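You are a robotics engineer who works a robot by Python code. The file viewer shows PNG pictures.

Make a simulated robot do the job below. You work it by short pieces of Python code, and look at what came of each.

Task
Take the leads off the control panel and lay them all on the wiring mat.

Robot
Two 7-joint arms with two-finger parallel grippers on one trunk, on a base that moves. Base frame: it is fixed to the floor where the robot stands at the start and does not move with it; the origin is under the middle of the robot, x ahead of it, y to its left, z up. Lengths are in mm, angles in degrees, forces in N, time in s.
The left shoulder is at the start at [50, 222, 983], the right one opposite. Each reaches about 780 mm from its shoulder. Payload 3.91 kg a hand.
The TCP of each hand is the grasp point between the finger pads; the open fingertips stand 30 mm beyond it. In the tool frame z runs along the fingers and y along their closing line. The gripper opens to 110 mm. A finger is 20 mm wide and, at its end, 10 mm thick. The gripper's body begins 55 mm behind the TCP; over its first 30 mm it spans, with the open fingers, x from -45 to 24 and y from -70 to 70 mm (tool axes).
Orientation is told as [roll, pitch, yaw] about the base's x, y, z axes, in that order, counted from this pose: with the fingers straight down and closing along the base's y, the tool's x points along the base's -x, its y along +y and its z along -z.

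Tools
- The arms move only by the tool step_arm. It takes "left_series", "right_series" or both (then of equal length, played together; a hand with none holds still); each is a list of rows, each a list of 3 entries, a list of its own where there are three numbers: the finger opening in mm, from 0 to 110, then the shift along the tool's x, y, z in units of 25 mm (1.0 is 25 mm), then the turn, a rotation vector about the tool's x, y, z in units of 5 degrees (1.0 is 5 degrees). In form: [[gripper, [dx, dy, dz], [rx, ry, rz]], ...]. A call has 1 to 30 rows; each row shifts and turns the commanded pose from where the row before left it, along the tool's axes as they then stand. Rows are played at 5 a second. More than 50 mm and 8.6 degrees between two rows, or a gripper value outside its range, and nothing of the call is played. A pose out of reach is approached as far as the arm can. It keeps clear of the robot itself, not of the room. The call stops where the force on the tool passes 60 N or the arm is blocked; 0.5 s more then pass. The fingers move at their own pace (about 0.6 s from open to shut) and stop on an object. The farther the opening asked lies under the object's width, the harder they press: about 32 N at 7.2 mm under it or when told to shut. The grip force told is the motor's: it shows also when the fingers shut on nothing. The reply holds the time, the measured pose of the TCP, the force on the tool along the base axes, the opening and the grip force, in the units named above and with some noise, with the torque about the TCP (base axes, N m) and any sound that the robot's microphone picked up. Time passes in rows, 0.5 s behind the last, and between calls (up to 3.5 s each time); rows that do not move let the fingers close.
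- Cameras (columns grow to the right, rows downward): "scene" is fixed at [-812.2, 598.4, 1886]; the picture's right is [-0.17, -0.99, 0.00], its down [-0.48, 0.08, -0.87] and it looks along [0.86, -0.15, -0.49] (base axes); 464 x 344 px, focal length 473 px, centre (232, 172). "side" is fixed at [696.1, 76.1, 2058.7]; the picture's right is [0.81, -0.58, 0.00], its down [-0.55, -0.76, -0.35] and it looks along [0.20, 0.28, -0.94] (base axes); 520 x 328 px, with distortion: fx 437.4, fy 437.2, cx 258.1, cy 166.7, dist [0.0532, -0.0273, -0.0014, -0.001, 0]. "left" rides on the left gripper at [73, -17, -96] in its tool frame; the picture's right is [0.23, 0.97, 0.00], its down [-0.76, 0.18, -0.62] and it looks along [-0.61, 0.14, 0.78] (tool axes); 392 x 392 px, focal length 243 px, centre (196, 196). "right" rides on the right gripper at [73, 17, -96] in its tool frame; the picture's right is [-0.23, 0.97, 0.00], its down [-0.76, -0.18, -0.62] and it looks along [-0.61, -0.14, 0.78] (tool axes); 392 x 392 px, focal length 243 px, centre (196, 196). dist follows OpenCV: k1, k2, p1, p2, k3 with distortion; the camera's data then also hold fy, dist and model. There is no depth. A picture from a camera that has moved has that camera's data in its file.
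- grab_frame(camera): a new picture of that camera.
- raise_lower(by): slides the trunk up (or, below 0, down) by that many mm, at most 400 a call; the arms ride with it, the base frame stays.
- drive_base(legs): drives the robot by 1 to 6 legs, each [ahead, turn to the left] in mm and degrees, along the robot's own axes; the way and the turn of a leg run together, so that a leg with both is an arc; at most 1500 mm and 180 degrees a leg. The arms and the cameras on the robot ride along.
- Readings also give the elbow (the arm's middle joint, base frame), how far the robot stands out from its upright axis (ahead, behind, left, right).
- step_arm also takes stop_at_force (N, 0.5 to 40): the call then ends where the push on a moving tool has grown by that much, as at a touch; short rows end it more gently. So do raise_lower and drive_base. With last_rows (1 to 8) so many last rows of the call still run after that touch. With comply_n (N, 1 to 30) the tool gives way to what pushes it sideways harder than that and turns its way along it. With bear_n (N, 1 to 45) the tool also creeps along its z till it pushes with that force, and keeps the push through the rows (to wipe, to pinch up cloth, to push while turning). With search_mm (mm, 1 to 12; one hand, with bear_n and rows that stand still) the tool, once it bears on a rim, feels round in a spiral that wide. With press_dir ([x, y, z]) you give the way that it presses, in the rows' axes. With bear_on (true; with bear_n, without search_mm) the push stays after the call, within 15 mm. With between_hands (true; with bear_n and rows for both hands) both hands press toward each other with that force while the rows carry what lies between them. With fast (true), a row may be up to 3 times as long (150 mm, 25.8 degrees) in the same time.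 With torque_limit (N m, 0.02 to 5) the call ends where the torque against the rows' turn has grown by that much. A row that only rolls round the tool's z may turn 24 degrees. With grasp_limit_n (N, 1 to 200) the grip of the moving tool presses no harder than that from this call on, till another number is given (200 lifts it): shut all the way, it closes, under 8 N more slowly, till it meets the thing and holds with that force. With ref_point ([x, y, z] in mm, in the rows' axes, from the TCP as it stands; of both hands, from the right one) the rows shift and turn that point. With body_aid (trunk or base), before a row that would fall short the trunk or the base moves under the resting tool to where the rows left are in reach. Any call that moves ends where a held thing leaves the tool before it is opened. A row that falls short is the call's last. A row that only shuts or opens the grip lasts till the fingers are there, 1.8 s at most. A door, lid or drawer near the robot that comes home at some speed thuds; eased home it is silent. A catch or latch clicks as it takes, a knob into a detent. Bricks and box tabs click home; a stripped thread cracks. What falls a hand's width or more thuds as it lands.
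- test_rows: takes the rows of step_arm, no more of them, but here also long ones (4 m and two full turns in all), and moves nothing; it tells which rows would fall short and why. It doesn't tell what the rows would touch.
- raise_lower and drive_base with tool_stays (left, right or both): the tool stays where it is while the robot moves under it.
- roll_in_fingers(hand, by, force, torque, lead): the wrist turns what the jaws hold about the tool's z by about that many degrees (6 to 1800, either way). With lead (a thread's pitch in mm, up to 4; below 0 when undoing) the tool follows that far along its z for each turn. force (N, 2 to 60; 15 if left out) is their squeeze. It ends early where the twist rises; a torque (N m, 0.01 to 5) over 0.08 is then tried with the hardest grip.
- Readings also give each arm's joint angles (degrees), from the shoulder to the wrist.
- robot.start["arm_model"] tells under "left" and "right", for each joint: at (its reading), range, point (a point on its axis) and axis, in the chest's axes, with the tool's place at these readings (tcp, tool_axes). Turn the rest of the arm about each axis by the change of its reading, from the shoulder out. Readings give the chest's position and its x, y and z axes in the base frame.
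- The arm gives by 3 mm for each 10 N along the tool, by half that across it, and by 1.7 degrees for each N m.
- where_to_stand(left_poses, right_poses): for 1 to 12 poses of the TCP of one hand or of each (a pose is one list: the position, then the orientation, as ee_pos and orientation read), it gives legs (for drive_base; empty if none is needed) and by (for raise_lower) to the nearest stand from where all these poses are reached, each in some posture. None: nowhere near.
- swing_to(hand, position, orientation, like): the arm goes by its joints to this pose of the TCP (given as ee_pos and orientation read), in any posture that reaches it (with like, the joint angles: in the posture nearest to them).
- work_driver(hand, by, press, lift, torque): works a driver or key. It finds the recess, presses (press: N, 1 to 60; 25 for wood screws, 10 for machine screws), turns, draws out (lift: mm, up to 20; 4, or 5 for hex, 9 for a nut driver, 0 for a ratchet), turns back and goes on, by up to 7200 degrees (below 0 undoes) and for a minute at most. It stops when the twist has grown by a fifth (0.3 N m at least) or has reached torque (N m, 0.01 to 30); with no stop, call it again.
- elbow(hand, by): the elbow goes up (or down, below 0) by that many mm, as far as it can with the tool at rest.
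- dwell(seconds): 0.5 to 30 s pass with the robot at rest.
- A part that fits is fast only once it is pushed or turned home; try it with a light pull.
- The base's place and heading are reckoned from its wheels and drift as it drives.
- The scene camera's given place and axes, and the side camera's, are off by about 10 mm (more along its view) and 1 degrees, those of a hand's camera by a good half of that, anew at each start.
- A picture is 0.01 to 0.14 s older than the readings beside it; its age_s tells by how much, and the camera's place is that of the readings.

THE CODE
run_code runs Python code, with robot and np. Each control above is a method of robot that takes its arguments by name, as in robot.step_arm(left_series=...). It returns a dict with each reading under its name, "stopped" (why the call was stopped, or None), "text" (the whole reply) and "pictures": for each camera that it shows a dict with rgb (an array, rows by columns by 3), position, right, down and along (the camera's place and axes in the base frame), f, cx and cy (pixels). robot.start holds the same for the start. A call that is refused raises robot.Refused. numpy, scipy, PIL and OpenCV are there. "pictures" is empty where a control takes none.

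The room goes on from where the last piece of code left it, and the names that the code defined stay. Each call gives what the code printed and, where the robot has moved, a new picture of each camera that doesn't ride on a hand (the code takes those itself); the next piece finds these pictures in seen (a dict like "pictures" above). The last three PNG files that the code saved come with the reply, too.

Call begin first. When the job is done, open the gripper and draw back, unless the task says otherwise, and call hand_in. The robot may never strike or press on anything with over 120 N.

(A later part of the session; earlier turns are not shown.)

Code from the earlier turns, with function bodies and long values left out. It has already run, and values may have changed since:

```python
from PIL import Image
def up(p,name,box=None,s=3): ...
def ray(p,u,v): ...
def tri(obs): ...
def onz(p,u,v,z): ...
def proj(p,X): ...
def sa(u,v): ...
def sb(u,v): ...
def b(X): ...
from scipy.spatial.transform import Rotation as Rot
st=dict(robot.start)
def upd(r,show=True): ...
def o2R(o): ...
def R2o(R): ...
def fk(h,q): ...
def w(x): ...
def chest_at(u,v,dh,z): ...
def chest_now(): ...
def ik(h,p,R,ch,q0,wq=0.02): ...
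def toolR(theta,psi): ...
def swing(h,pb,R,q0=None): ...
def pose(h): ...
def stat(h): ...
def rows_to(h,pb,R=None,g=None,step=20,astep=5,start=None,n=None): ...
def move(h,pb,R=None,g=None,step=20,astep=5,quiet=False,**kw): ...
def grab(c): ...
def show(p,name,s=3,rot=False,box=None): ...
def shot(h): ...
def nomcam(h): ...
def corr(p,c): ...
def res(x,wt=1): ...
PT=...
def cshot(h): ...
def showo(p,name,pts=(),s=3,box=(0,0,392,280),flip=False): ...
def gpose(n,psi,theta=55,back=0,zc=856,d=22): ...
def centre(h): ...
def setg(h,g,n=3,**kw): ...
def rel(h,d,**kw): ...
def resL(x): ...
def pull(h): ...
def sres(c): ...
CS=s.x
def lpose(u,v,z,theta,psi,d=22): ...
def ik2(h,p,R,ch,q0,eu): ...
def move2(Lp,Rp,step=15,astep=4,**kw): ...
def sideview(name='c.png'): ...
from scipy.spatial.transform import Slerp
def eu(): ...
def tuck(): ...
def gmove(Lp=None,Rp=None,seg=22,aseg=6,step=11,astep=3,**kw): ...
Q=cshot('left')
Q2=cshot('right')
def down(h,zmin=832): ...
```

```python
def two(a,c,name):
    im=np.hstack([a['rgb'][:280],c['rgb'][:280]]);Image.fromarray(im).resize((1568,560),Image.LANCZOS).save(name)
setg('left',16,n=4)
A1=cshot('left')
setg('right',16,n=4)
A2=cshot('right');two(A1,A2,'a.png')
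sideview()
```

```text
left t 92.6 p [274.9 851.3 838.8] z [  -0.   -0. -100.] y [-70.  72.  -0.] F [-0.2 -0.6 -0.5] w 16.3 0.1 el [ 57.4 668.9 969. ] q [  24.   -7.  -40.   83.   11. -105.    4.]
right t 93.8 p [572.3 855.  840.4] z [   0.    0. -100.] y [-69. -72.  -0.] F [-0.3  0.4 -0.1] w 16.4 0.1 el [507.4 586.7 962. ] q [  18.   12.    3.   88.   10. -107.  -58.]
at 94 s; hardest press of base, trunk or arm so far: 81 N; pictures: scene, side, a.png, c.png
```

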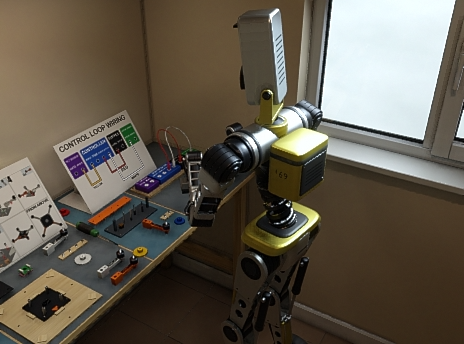

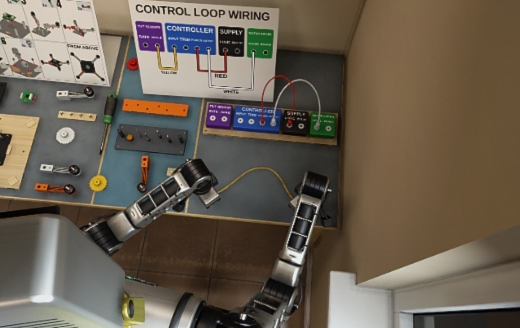

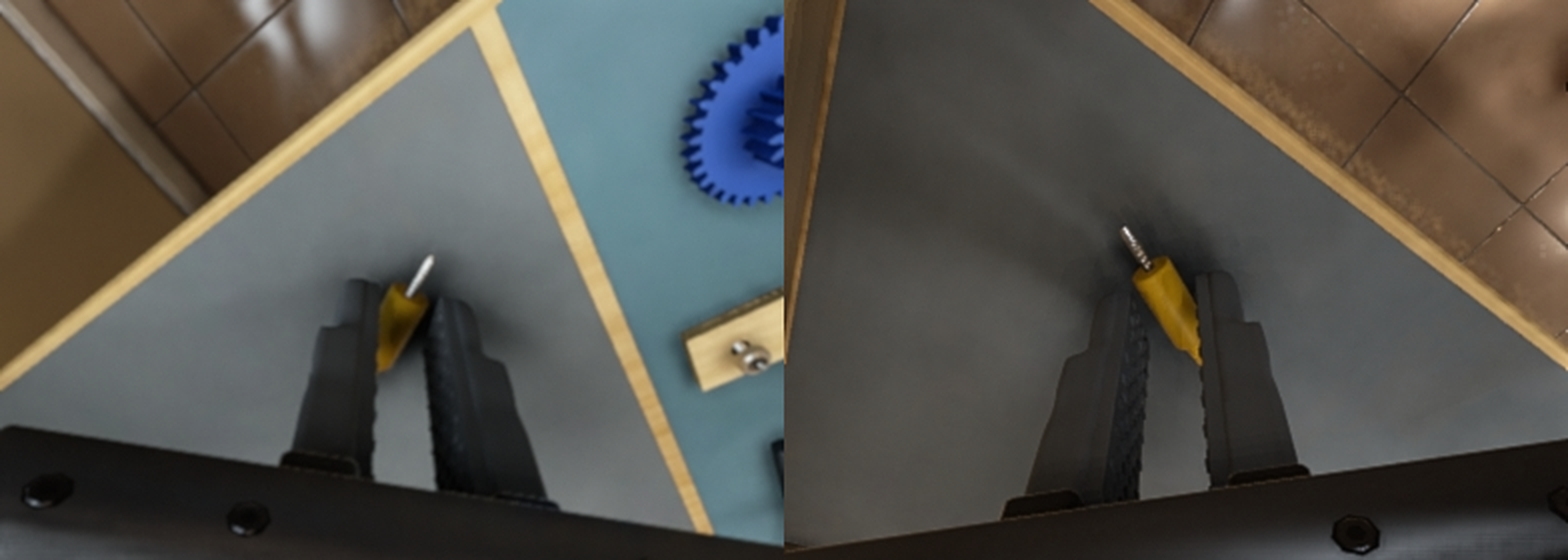

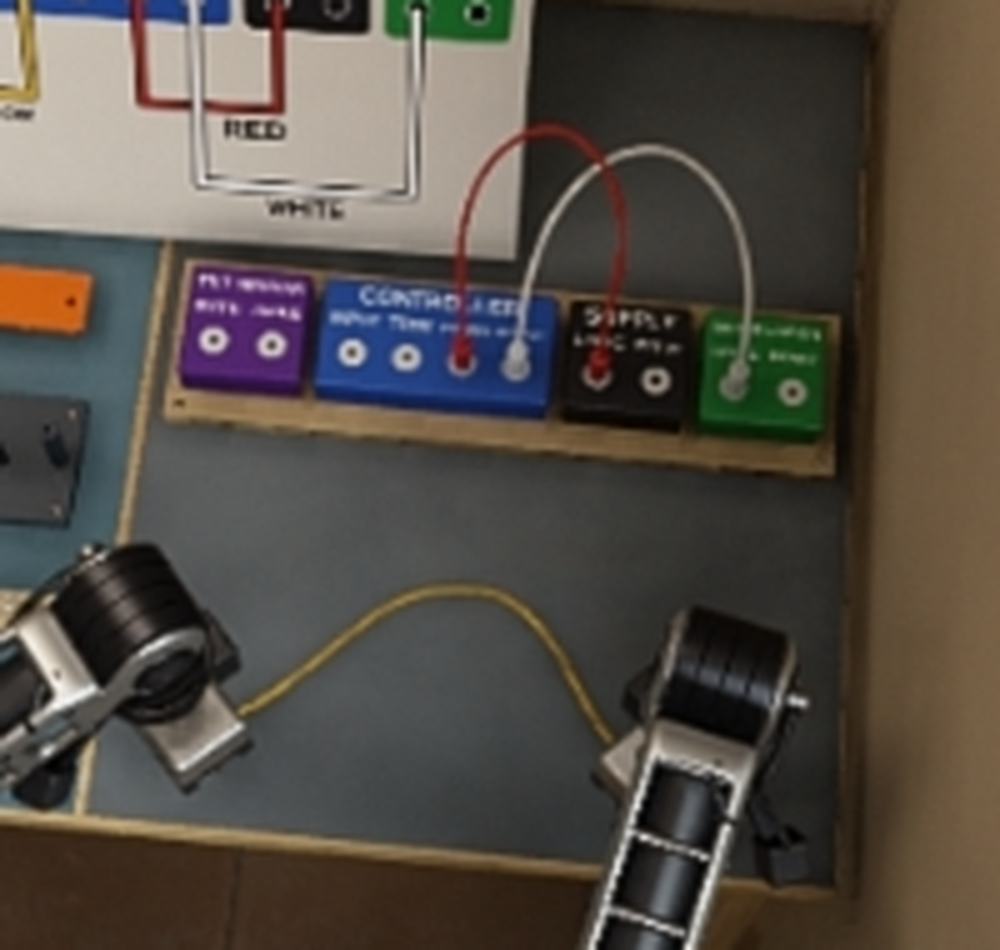

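```python
setg('left',30);setg('right',30)
pl,Rl=pose('left');pr,Rr=pose('right')
gmove((pl+[0,0,25],Rl),(pr+[0,0,25],Rr))
two(cshot('left'),cshot('right'),'a.png')
gmove(([260,900,930],toolR(20,-30)),([520,900,930],toolR(20,20)))
p=sideview()
```

```text
left t 94.8 p [274.9 851.3 838.8] z [  -0.   -0. -100.] y [-70.  72.  -0.] F [-1.   0.2  0.6] w 30.3 0.1 el [ 57.4 668.9 969. ] q [  24.   -7.  -40.   83.   11. -105.    4.]
right t 95.8 p [572.4 855.1 840.4] z [   0.    0. -100.] y [-69. -72.  -0.] F [-0.2 -0.3 -0.4] w 30.1 0.0 el [507.4 586.7 962. ] q [  18.   12.    3.   88.   10. -107.  -58.]
  tuck 507 -> 507
  tuck 511 -> 511
left t 98.5 p [275.8 852.5 865.3] z [  -0.   -0. -100.] y [-70.  72.  -0.] F [-0.9 -0.2  0. ] w 30.3 0.1 el [ 63.2 674.4 975.2] q [  25.   -8.  -39.   86.   11. -110.    5.]
right t 98.5 p [571.3 854.2 866.7] z [   0.    0. -100.] y [-69. -72.  -0.] F [ 0.8  0.6 -0.3] w 30.1 0.0 el [510.2 585.1 966.3] q [  20.   12.    3.   92.   11. -112.  -58.]
  tuck 510 -> 510
left t 104.3 p [260.1 901.9 932.2] z [ 17.  30. -94.] y [-86.  50.   0.] F [0.2 0.1 1. ] w 30.3 0.1 el [ 45.6 671.5 971.6] q [  24.   -4.  -34.  102.    5. -104.   15.]
right t 104.3 p [520.4 899.8 929.6] z [-11.  32. -94.] y [-94. -34.  -0.] F [ 0.5 -0.2  0.3] w 30.1 0.0 el [450.5 605.3 961.3] q [  21.   -0.   11.  103.    8. -108.  -35.]
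at 104 s; hardest press of base, trunk or arm so far: 81 N; pictures: scene, side, a.png, c.png
```

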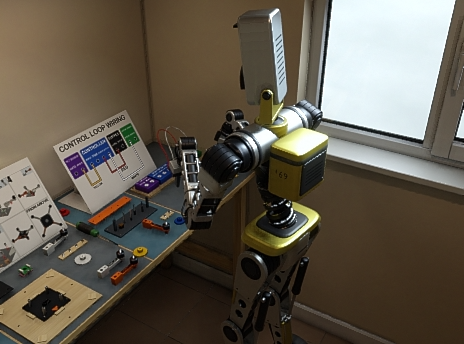

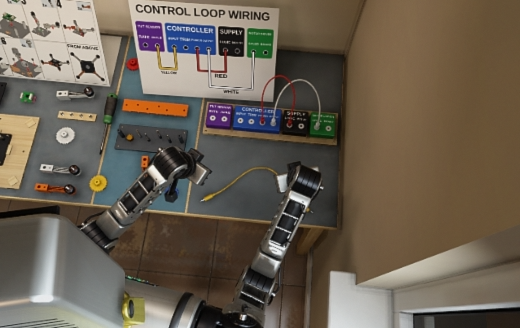

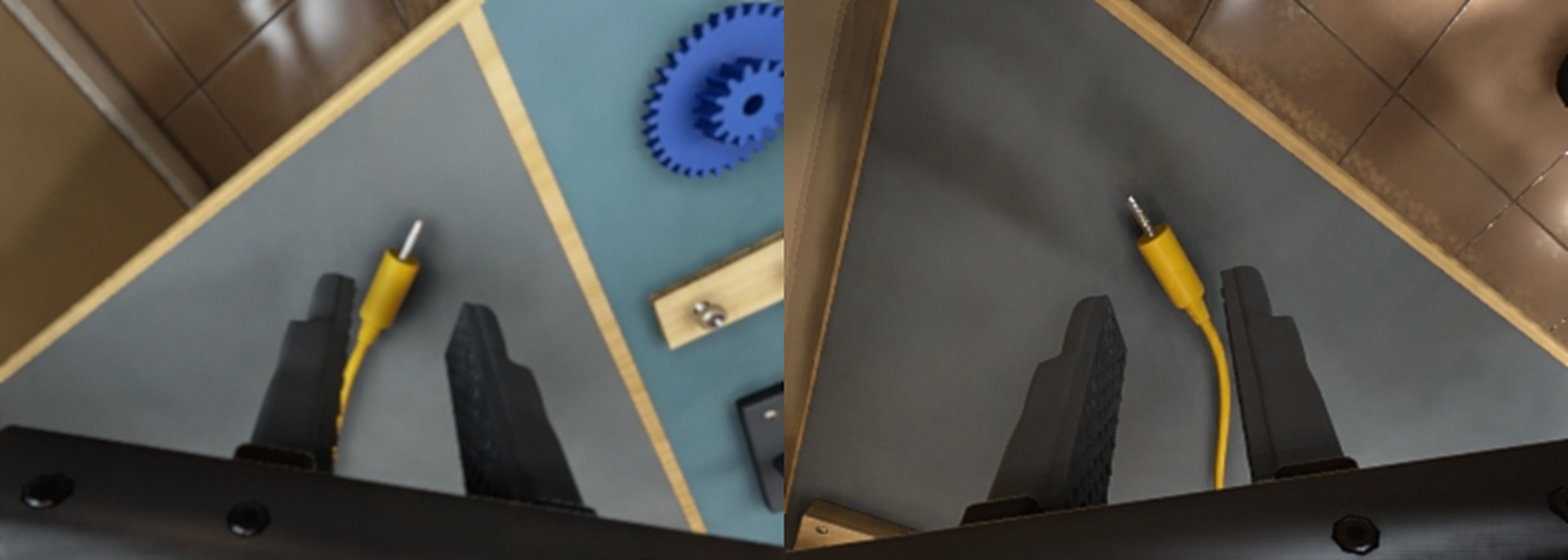

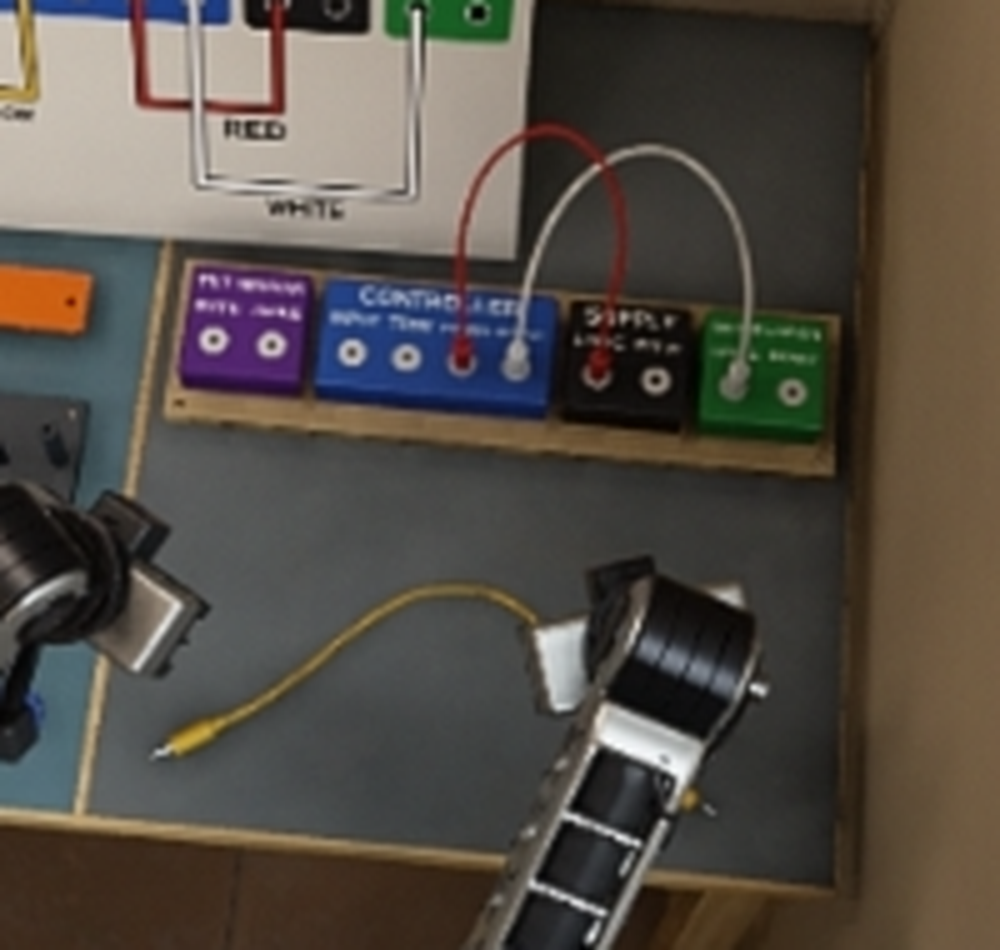

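```python
cur=[(155,757),(215,725),(280,688),(350,630),(420,595),(465,589),(510,600),(540,625),(690,800),(715,812)]
print([b(onz(p,170+u/5,50+v/5,803)) for u,v in cur])
for cz in(1234,1200,1160):
  c,CA=chest_now();c=c.copy();c[2]=cz
  for n in('r1','w1'):
    for ps in(-20,-30,-40):
        pb,R=gpose(n,ps,zc=857)
        q,e,el,wr=ik('left',w(pb),R,(c,CA),np.array(st['left_joint angles']))
        print(cz,n,ps,np.round(q),round(e),el,wr)
```

```text
[array([263. , 840.8, 803. ]), array([295.3, 864.3, 803. ]), array([330.5, 891.5, 803. ]), array([367.4, 932.7, 803. ]), array([406.9, 959.8, 803. ]), array([433.6, 966.8, 803. ]), array([461.6, 962.8, 803. ]), array([481.3, 948.9, 803. ]), array([579.6, 850.6, 803. ]), array([594.7, 845.1, 803. ])]
1234 r1 -20 [ 60. -21. -89.  20.   9. -31.  75.] 9 [ 149.5  757.5 1097.5] [349.2 931.  981.8]
1234 r1 -30 [ 56. -21. -61.  17.   2. -21.  47.] 0 [ 146.7  754.4 1089.7] [329.3 948.6 978.8]
1234 r1 -40 [ 52. -20. -32.  19.  16. -19.  -2.] 0 [ 137.2  753.4 1078.7] [304.7 966.2 978.7]
1234 w1 -20 [ 60. -21. -90.  23.   9. -33.  76.] 33 [ 149.7  758.3 1098.9] [361.7 920.5 989.1]
1234 w1 -30 [ 60. -21. -89.  19.  18. -22.  62.] 22 [ 149.8  759.3 1100.7] [346.2 937.  985.9]
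1234 w1 -40 [ 61. -21. -88.  14.  46. -13.  27.] 17 [ 150.   760.8 1103.4] [327.3 955.3 984.7]
1200 r1 -20 [ 55. -21. -58.  26.  -9. -37.  59.] 0 [ 146.1  753.7 1054. ] [356.9 936.  978.6]
1200 r1 -30 [ 48. -20. -35.  34.  -8. -32.  28.] 0 [ 134.   742.3 1028.1] [329.5 948.8 978.6]
1200 r1 -40 [ 48. -17. -33.  35.  12. -30.   2.] 0 [ 121.   748.5 1025.1] [304.7 966.2 978.7]
1200 w1 -20 [ 63. -21. -90.  25.  14. -36.  73.] 21 [ 150.7  765.7 1078.9] [371.1 926.4 984. ]
1200 w1 -30 [ 64. -21. -89.  21.  24. -26.  58.] 9 [ 150.9  766.6 1080.6] [355.5 944.2 981.1]
1200 w1 -40 [ 64. -21. -84.  15.  48. -17.  24.] 4 [ 150.9  767.4 1082.2] [335.6 964.2 979.8]
1160 r1 -20 [ 50. -21. -41.  39. -16. -45.  45.] 0 [141.2 745.2 997.9] [357.  936.1 978.6]
1160 r1 -30 [ 47. -18. -35.  44.  -6. -41.  24.] 0 [127.1 743.1 983.6] [329.5 948.9 978.6]
1160 r1 -40 [ 47. -16. -32.  45.  11. -38.   3.] 0 [114.7 748.9 981.2] [304.7 966.2 978.7]
1160 w1 -20 [ 68. -21. -89.  28.  20. -40.  70.] 10 [ 151.9  774.  1057.2] [381.  932.  980.4]
1160 w1 -30 [ 60. -21. -60.  27.   8. -34.  42.] 0 [ 148.1  765.3 1034.7] [363.1 949.7 978.6]
1160 w1 -40 [ 55. -21. -37.  30.  12. -31.   9.] 0 [ 142.2  758.8 1017.5] [338.3 967.1 978.7]
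at 104 s; hardest press of base, trunk or arm so far: 81 N; pictures: none, as the robot has not moved
```

```python
gmove(([230,920,980],toolR(40,-15)),([470,920,980],toolR(40,10)),seg=40,aseg=10,step=20,astep=5)
r=upd(robot.drive_base(legs=[[0,-10]]));r=upd(robot.raise_lower(by=-35))
print(b(st['chest position']),st['robot x, y, heading']);stat('left');stat('right')
gmove(None,([560,900,960],toolR(40,0)),seg=30)
move('left',*gpose('r1',-20,back=70,zc=862),g=22,step=15)
Q=cshot('left');showo(Q,'a.png',[PT[n] for n in('y2','y1','trim','r1','tr1','w1','r2')]+centre('left'))
```

```text
left t 107.4 p [230.2 919.6 980.8] z [ 16.  62. -77.] y [-97.  26.   0.] F [-0.  -0.7 -0.6] w 30.3 0.0 el [ 23.2 645.5 956.1] q [ 18.  -1. -35. 115.  -9. -95.  26.]
right t 107.4 p [471.  920.2 978.9] z [-11.  64. -76.] y [-98. -17.  -0.] F [ 0.4 -0.  -0.4] w 30.1 0.0 el [454.5 576.  949.7] q [ 14.   2.   2. 116.  14. -92. -15.]
[ 205.6  461.  1199.4] [458.2, 211.1, 30.5]
left t 109.8 p [309.8 907.9 945.8] z [ 27.  58. -77.] y [-91.  42.   0.] F [ 0.1 -0.2  0.7] w 30.3 0.1 el [ 57.5 676.1 922. ] q [ 18.  -1. -35. 115. -10. -95.  26.]
right t 109.8 p [547.9 865.5 945.1] z [ -0.  64. -76.] y [-100.   -0.   -0.] F [ 0.6 -0.3  0. ] w 30.1 0.0 el [469.9 527.  913.7] q [ 14.   2.   2. 117.  14. -92. -15.]
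right t 111.4 p [560.2 901.1 959.8] z [ -0.  64. -76.] y [-100.   -0.    0.] F [ 0.1  0.1 -1.4] w 30.1 0.0 el [483.3 561.6 935.2] q [ 22.   2.   2. 109.  14. -93. -15.]
left t 114.0 p [ 390.  1028.3  917.2] z [ 28.  77. -58.] y [-94.  34.  -0.] F [-0.3  0.3 -0.3] w 22.4 0.0 el [111.6 719.2 953.8] q [ 31.  -8. -34.  79. -20. -63.  38.]
at 114 s; hardest press of base, trunk or arm so far: 81 N; pictures: scene, side, a.png
```

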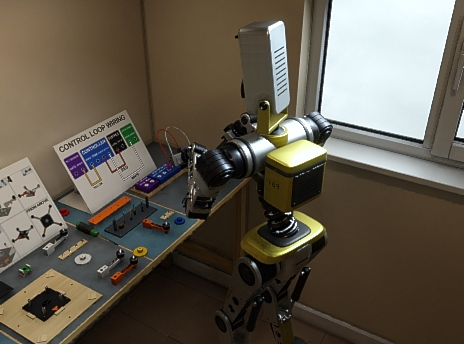

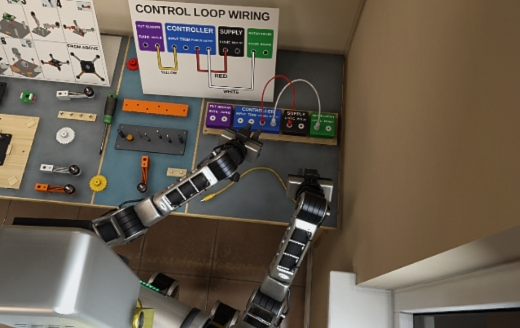

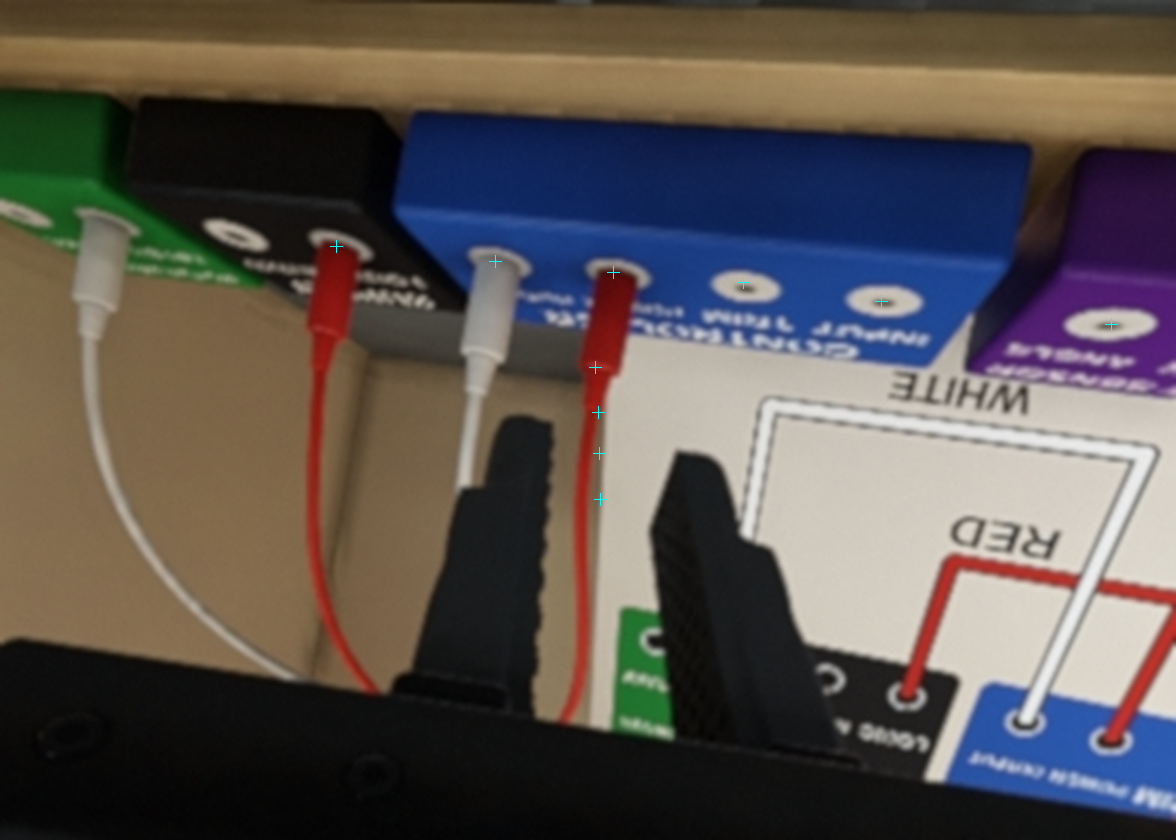

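```python
off=np.array([-0.8,0.3,0])
pb,R=gpose('r1',-20,back=25,zc=857);move('left',pb+off,R,step=10)
pb,R=gpose('r1',-20,zc=857);move('left',pb+off,R,step=5,stop_at_force=4)
Q=cshot('left');showo(Q,'a.png',[PT[n] for n in('y2','trim','r1','tr1','w1','r2')]+centre('left')[:1])
```

```text
left t 115.4 p [ 402.5 1063.6  883.4] z [ 29.  77. -57.] y [-94.  35.  -1.] F [-0.4  0.   0. ] w 22.4 0.1 el [124.5 735.2 975.7] q [ 36. -10. -32.  62. -21. -52.  42.]
left t 116.9 p [ 409.1 1084.3  869.5] z [ 27.  77. -57.] y [-94.  34.   1.] F [0.8 0.2 0.6] w 22.4 0.0 el [139.6 747.3 989.7] q [ 40. -11. -32.  52. -23. -47.  44.]
at 117 s; hardest press of base, trunk or arm so far: 81 N; pictures: scene, side, a.png
```

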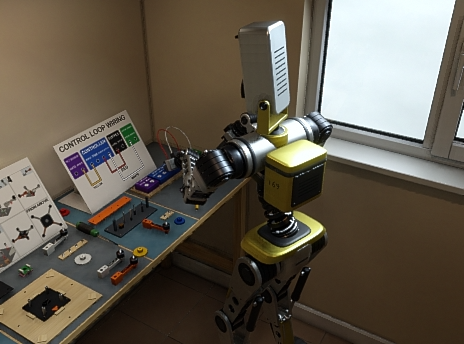

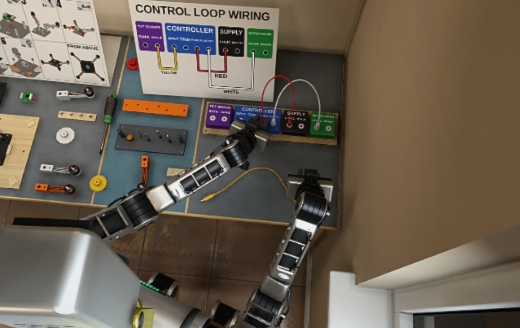

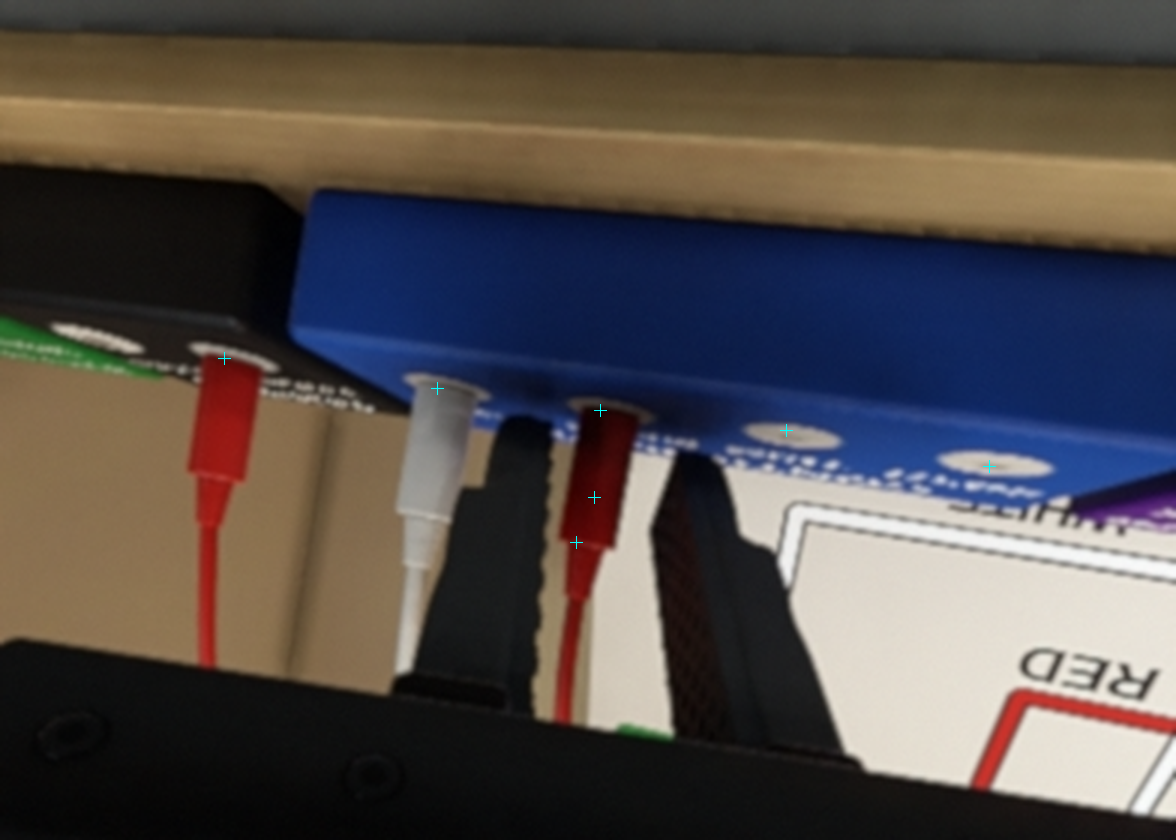

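```python
r=pull('left')
A1=cshot('left')
if r is not None and not r['stopped']:
    move('left',[380,1030,915],step=10,stop_at_force=8)
    move('left',[325,1000,915],toolR(45,-25),step=12)
    A2=cshot('left');two(A1,A2,'a.png')
    gmove(None,gpose('r2',0,back=70,zc=862),seg=30)
    Q=cshot('right');showo(Q,'b.png',[PT[n] for n in('r1','w1','r2','tr2','motor','w2')]+centre('right'))
sideview()
```

```text
left t 117.8 p [ 410.9 1081.3  869.5] z [ 27.  77. -57.] y [-94.  34.   0.] F [ 2.3 -0.6  0.1] w 10.4 32.0 el [140.7 747.  990.1] q [ 40. -12. -32.  52. -23. -46.  44.]
>> heard: pop
left t 120.6 p [ 408.9 1083.6  904.9] z [ 27.  77. -57.] y [-94.  34.   1.] F [-0.1  0.4 -0.1] w 10.3 32.0 el [141.4 751.9 993.5] q [ 41. -11. -31.  58. -20. -52.  40.]
left t 123.6 p [ 379.6 1028.4  913.6] z [ 27.  77. -57.] y [-94.  34.   1.] F [ 0.  -0.5 -0.9] w 10.3 32.0 el [ 99.7 717.4 951. ] q [ 30.  -6. -34.  81. -20. -63.  38.]
left t 125.3 p [ 326.8 1000.   916.4] z [ 30.  64. -71.] y [-90.  43.  -0.] F [ 0.3 -0.3  0.6] w 10.3 32.0 el [ 59.5 713.5 937.3] q [ 25.   1. -30.  96.  -5. -76.  25.]
right t 130.1 p [ 499.7 1024.3  915.4] z [  0.  82. -57.] y [-100.    0.   -0.] F [-0.2  0.9  1.1] w 30.1 0.1 el [441.7 597.9 945.2] q [ 27.  -7.  -5.  82.   7. -55. -13.]
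at 130 s; hardest press of base, trunk or arm so far: 81 N; pictures: scene, side, a.png, b.png, c.png
```

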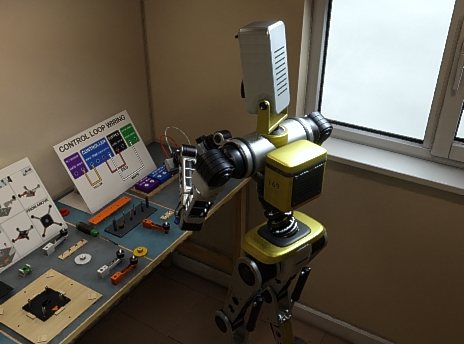

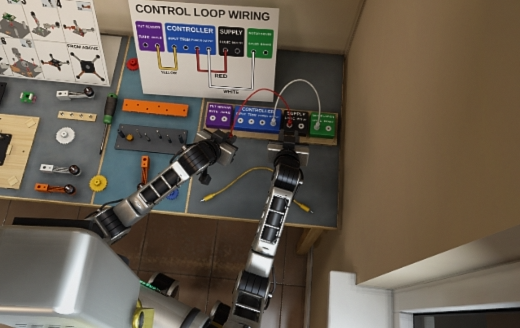

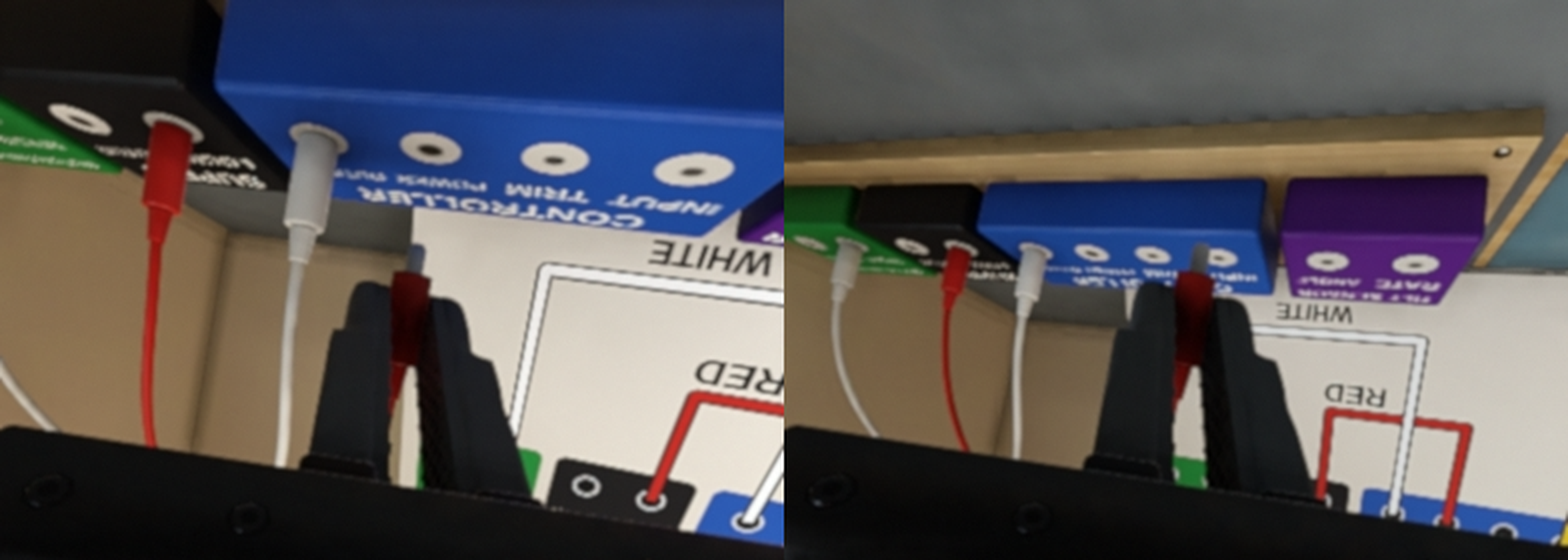

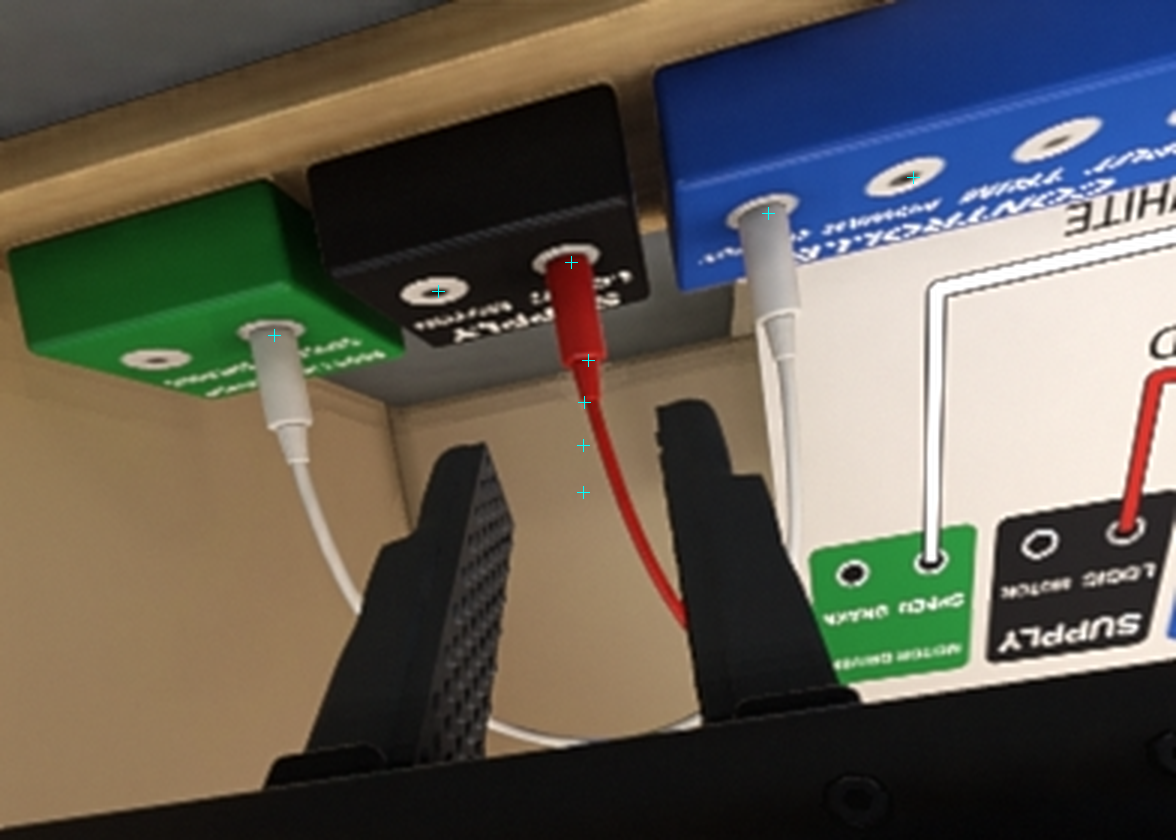

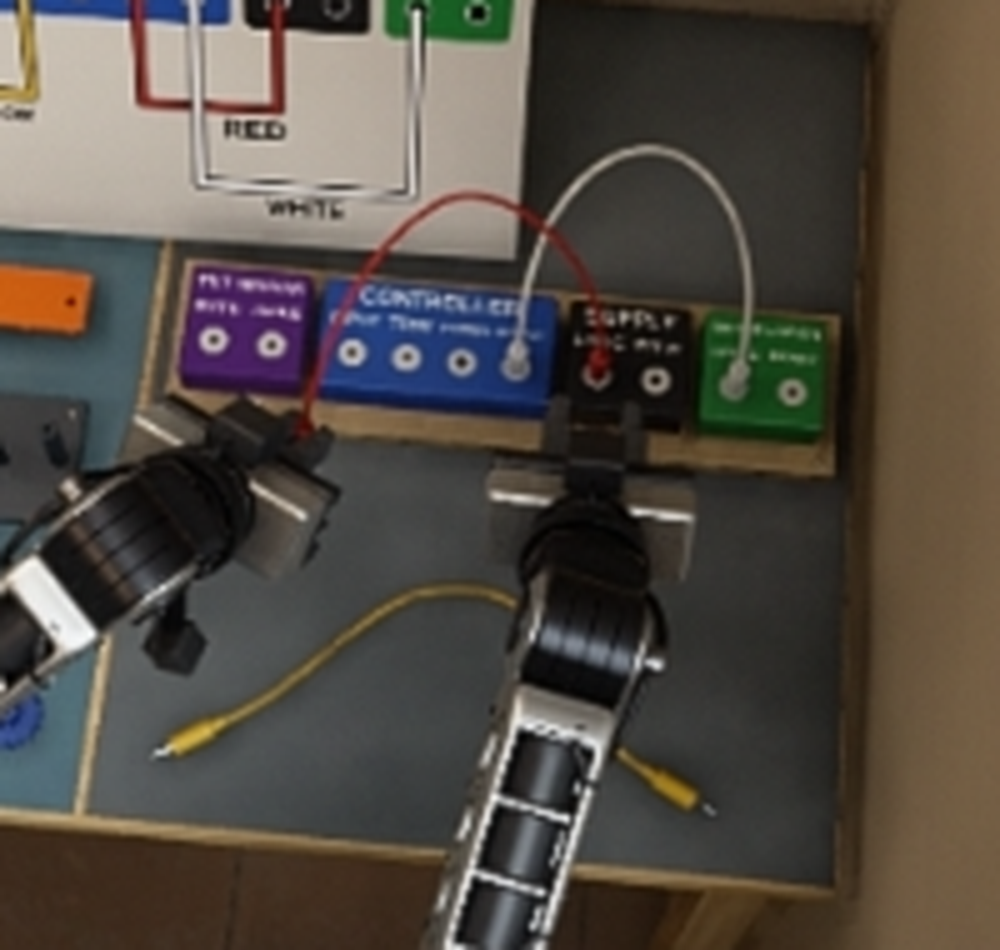

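```python
off=np.array([1.0,0,0])
pb,R=gpose('r2',0,back=25,zc=857);move('right',pb+off,R,step=10)
pb,R=gpose('r2',0,zc=857);move('right',pb+off,R,step=5,stop_at_force=4)
Q=cshot('right');showo(Q,'a.png',[PT[n] for n in('r1','w1','r2','tr2','motor','w2')]+centre('right')[:1])
```

```text
right t 131.6 p [ 501.5 1063.4  884.1] z [ -0.  82. -58.] y [-100.    0.    0.] F [ 0.1 -0.7  0.2] w 30.1 0.0 el [450.1 625.3 966. ] q [ 34.  -8.  -5.  65.   8. -46. -14.]
right t 133.0 p [ 499.6 1084.5  868.3] z [  0.  82. -57.] y [-100.    0.   -0.] F [ 0.6 -0.  -0.1] w 30.1 0.1 el [452.  643.3 981.2] q [ 38.  -8.  -5.  54.   9. -39. -15.]
at 133 s; hardest press of base, trunk or arm so far: 81 N; pictures: scene, side, a.png
```

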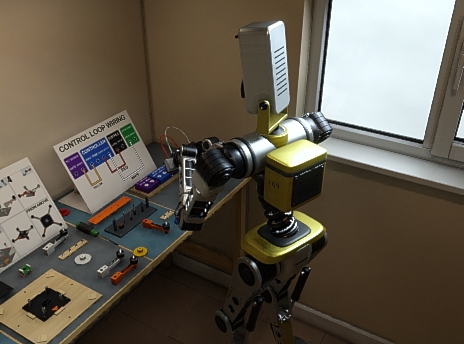

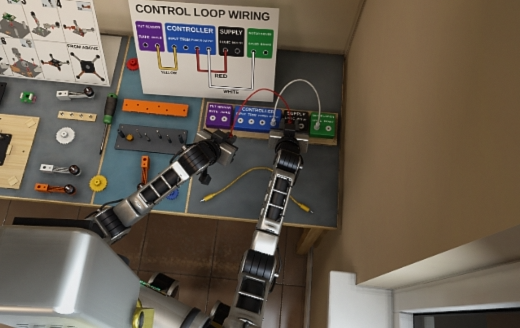

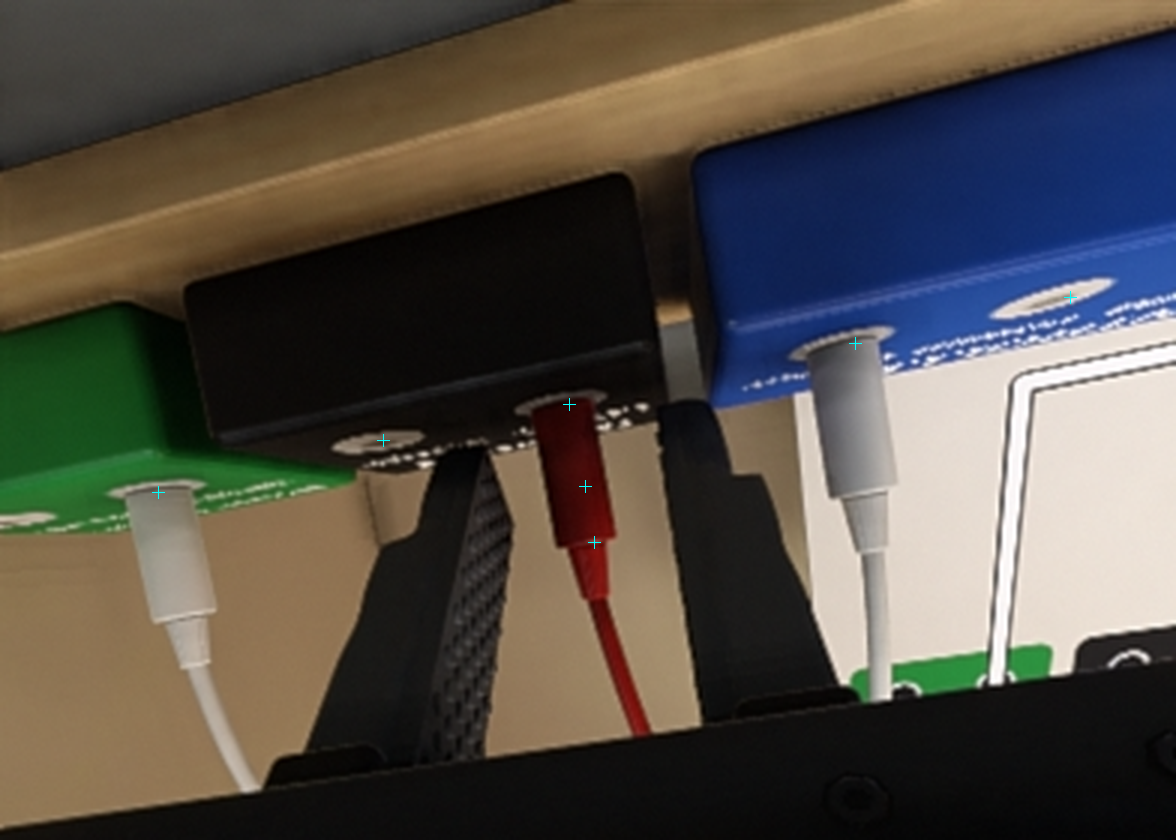

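```python
rel('right',[1.2,0,0])
r=pull('right')
A1=cshot('right')
if r is not None and not r['stopped']:
    gmove(lpose(320,970,905,40,-25),lpose(515,1010,910,45,5),stop_at_force=8)
    upd(robot.raise_lower(by=25))
    gmove(lpose(280,910,890,15,-40),lpose(545,915,890,15,35),stop_at_force=8)
    two(A1,cshot('right'),'a.png')
sideview()
```

```text
right t 133.7 p [ 502.  1083.1  868.4] z [  0.  82. -57.] y [-100.    0.   -0.] F [0.4 0.9 0.4] w 30.1 0.0 el [454.3 642.9 980.5] q [ 38.  -8.  -5.  54.   9. -39. -15.]
right t 134.6 p [ 501.5 1084.1  867.3] z [  0.  82. -57.] y [-100.    0.    0.] F [-2.3  0.5  0.6] w 10.0 32.1 el [454.3 642.9 980.5] q [ 38.  -8.  -5.  54.  10. -39. -15.]
>> heard: pop
right t 137.3 p [ 501.4 1082.6  904.3] z [  1.  82. -57.] y [-100.    1.   -0.] F [ 0.8 -0.1 -0.3] w 10.0 31.8 el [449.6 645.3 982.8] q [ 39.  -8.  -5.  60.   8. -46. -13.]
left t 143.4 p [314.8 956.9 922.6] z [ 27.  58. -77.] y [-91.  42.   0.] F [ 0.3 -0.2  0. ] w 10.4 31.7 el [ 56.6 698.7 933.6] q [ 22.   0. -32. 104.  -5. -87.  25.]
right t 143.4 p [518.5 994.6 925.7] z [ -6.  71. -70.] y [-100.   -9.   -0.] F [ 0.4 -0.3  0.2] w 10.0 31.8 el [469.8 601.8 951.9] q [ 29.  -3.  -4.  87.  13. -73. -17.]
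  tuck 514 -> 513
  tuck 520 -> 520
  tuck 527 -> 527
left t 153.9 p [275.6 905.1 909.1] z [ 17.  20. -96.] y [-77.  64.  -0.] F [-0.  -0.4 -0.5] w 10.4 32.1 el [ 39.7 706.1 957.4] q [  24.    4.  -29.  104.   13. -107.   12.]
right t 153.9 p [548.2 911.5 912.4] z [-14.  21. -97.] y [-82. -58.  -0.] F [-0.1  1.2  0.6] w 10.0 31.9 el [531.7 606.  995.4] q [  36.    9.  -11.   81.   26. -103.  -40.]
at 154 s; hardest press of base, trunk or arm so far: 81 N; pictures: scene, side, a.png, c.png
```

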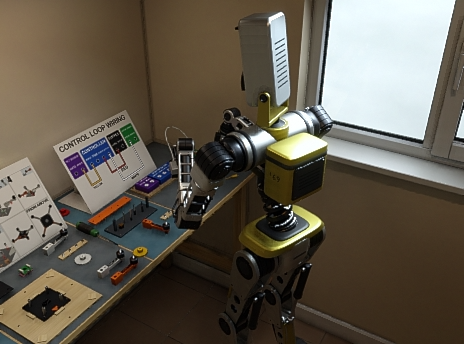

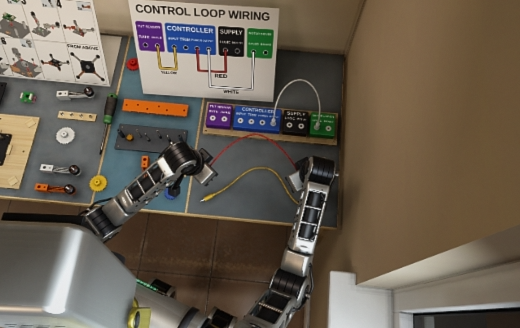

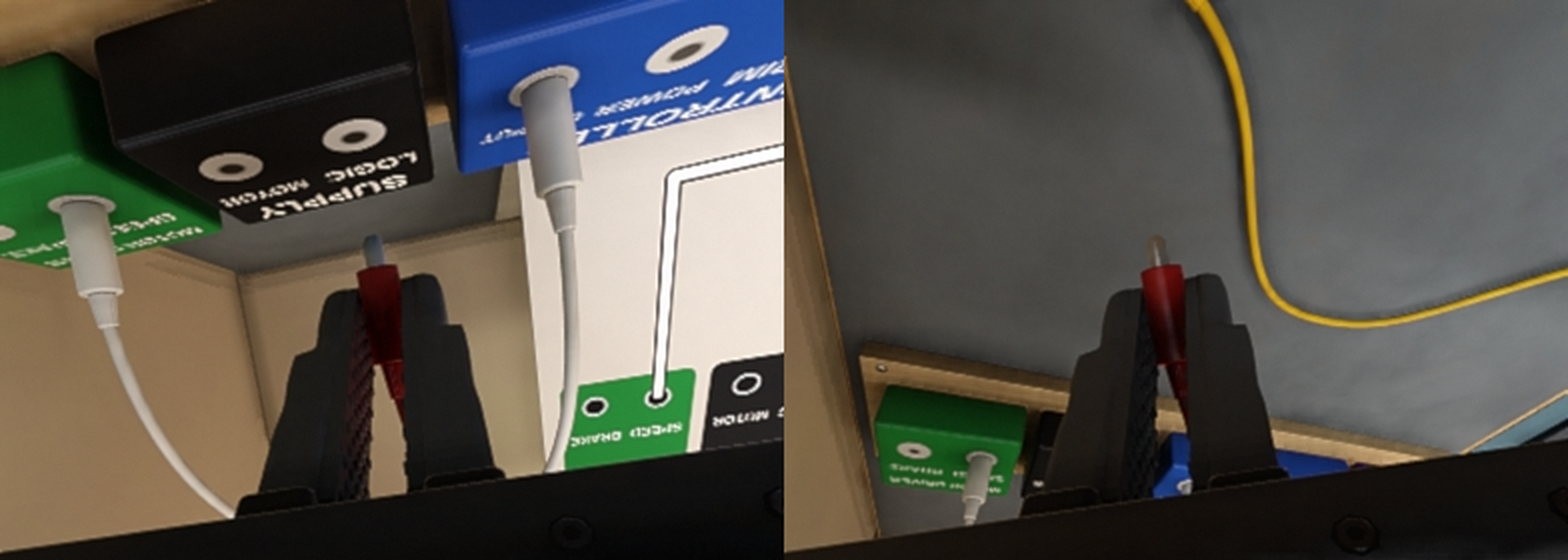

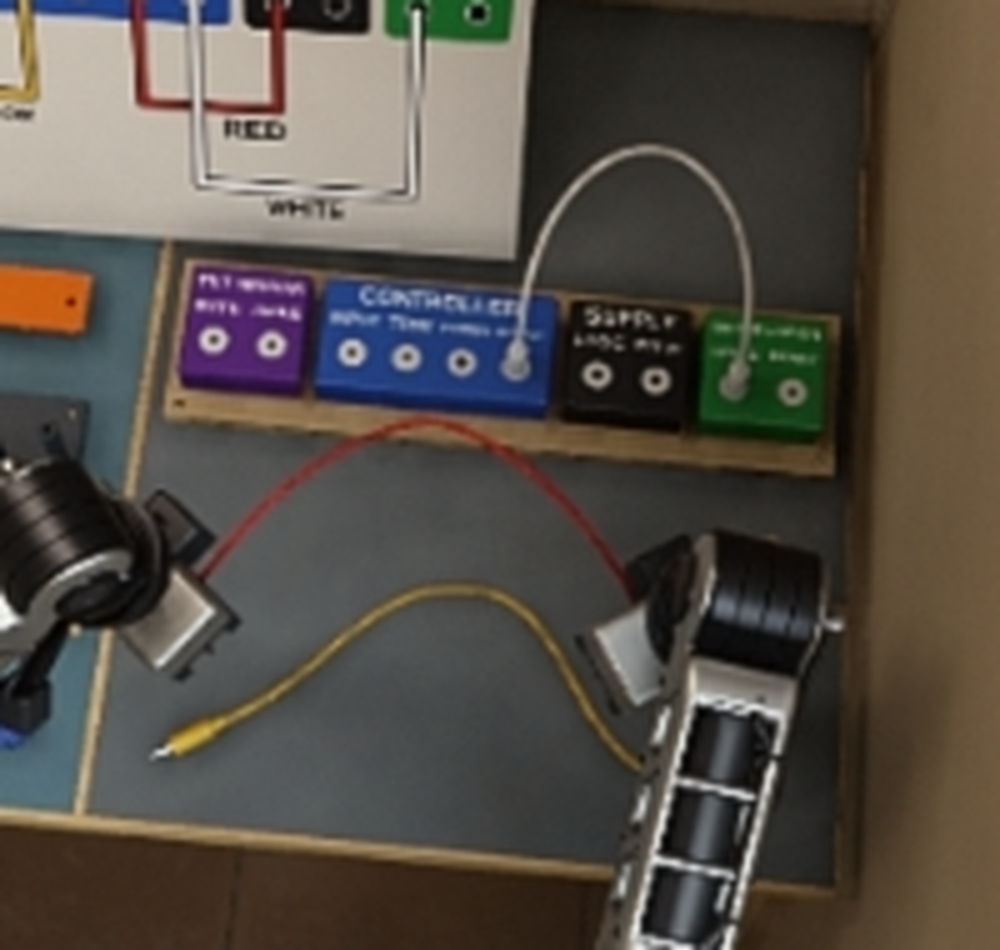

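```python
r=upd(robot.elbow(hand='right',by=-120));stat('right');print(r['text'][-420:])
p=corr(grab('side'),CS);show(p,'a.png',5,box=(230,160,400,328))
for t,z in((0,818),):
    pb,R=lpose(580,897,z,t,46)
    for e_ in(480,510,540):
        q,e,el,wr=ik2('right',w(pb),R,chest_now(),np.array(st['right_joint angles']),e_);print(np.round(q),round(e),el,wr)
```

```text
right t 154.3 p [548.3 911.6 912.4] z [-14.  21. -97.] y [-82. -58.  -0.] F [-0.8  0.4 -0.4] w 10.0 31.8 el [531.7 606.  995.4] q [  36.    9.  -11.   81.   25. -103.  -40.]
3.1, -39.9]
right_elbow: [799.6, 102.9, 995.4]
right hand out of reach, approached as far as the arm can: row 1
trunk travel left (down, up): [-466.0, 17.0]
robot x, y, heading: [458.2, 211.1, 30.5]
stands out: [584.0, 293.0, 293.0, 321.0]
chest position: [458.2, 210.3, 1223.8]
chest axes: [[0.8634, 0.5045, 0.0], [-0.5045, 0.8634, 0.0], [0.0, 0.0, 1.0]]
hardest press of base, trunk or arm so far: 81 N
stops so far: 1
[  37.   -3.    4.   63.   -5. -100.  -67.] 0 [480.  628.  998.6] [ 580.  897. 1030.]
[  37.    4.   -7.   63.    8. -100.  -60.] 0 [510.  618.6 999.4] [ 580.  897. 1030.]
[ 39.  11. -19.  63.  20. -98. -53.] 0 [ 540.   612.  1006.9] [ 580.  897. 1030.]
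at 154 s; hardest press of base, trunk or arm so far: 81 N; pictures: scene, side, a.png
```

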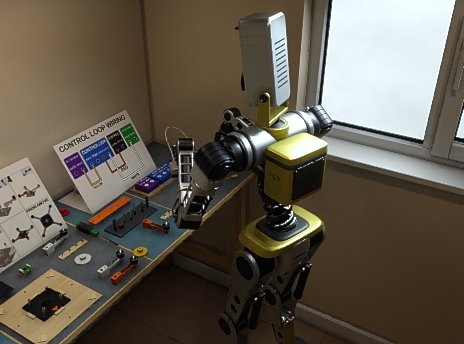

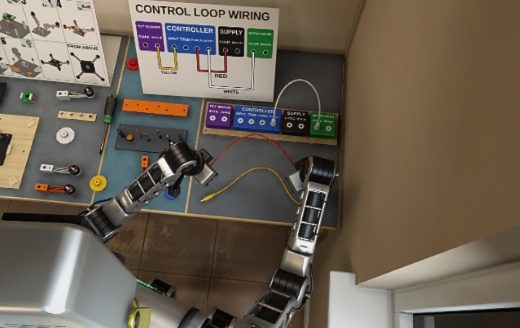

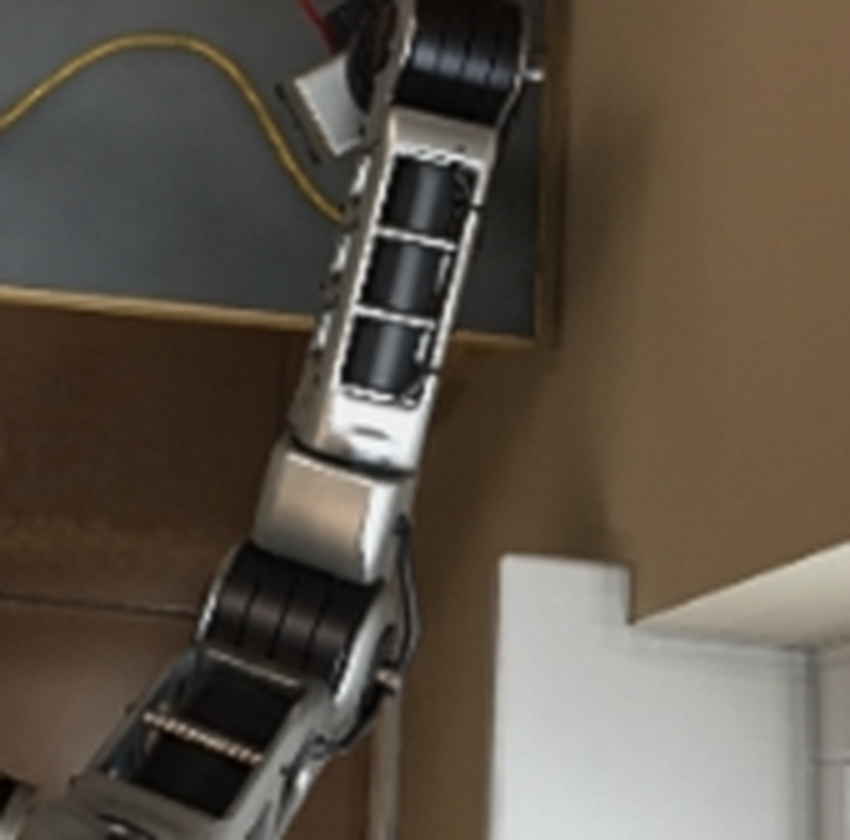

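```python
def tuck():
    if eu()>515:
        e0=eu();upd(robot.elbow(hand='right',by=-30))
        print('  tuck',round(e0),'->',round(eu()),end=';')
    return eu()<543
gmove(lpose(272,893,828,0,-46),lpose(578,897,828,0,46),seg=12,aseg=3,stop_at_force=5)
two(cshot('left'),cshot('right'),'a.png')
sideview()
```

```text
tuck 532 -> 532;  tuck 536 -> 506;  tuck 519 -> 519;  tuck 520 -> 525;left t 162.7 p [270.8 892.1 849.8] z [  -0.   -0. -100.] y [-69.  72.   0.] F [ 0.8 -0.3  1. ] w 10.4 31.6 el [ 55.3 718.7 962.5] q [  26.    2.  -32.   88.   16. -109.    6.]
right t 162.7 p [578.  896.8 848.9] z [  -1.    0. -100.] y [-69. -72.   0.] F [ 0.1  0.2 -1.7] w 10.0 31.9 el [ 524.8  615.8 1000.9] q [  37.    7.  -12.   66.   13. -101.  -56.]
at 163 s; hardest press of base, trunk or arm so far: 81 N; pictures: scene, side, a.png, c.png
```

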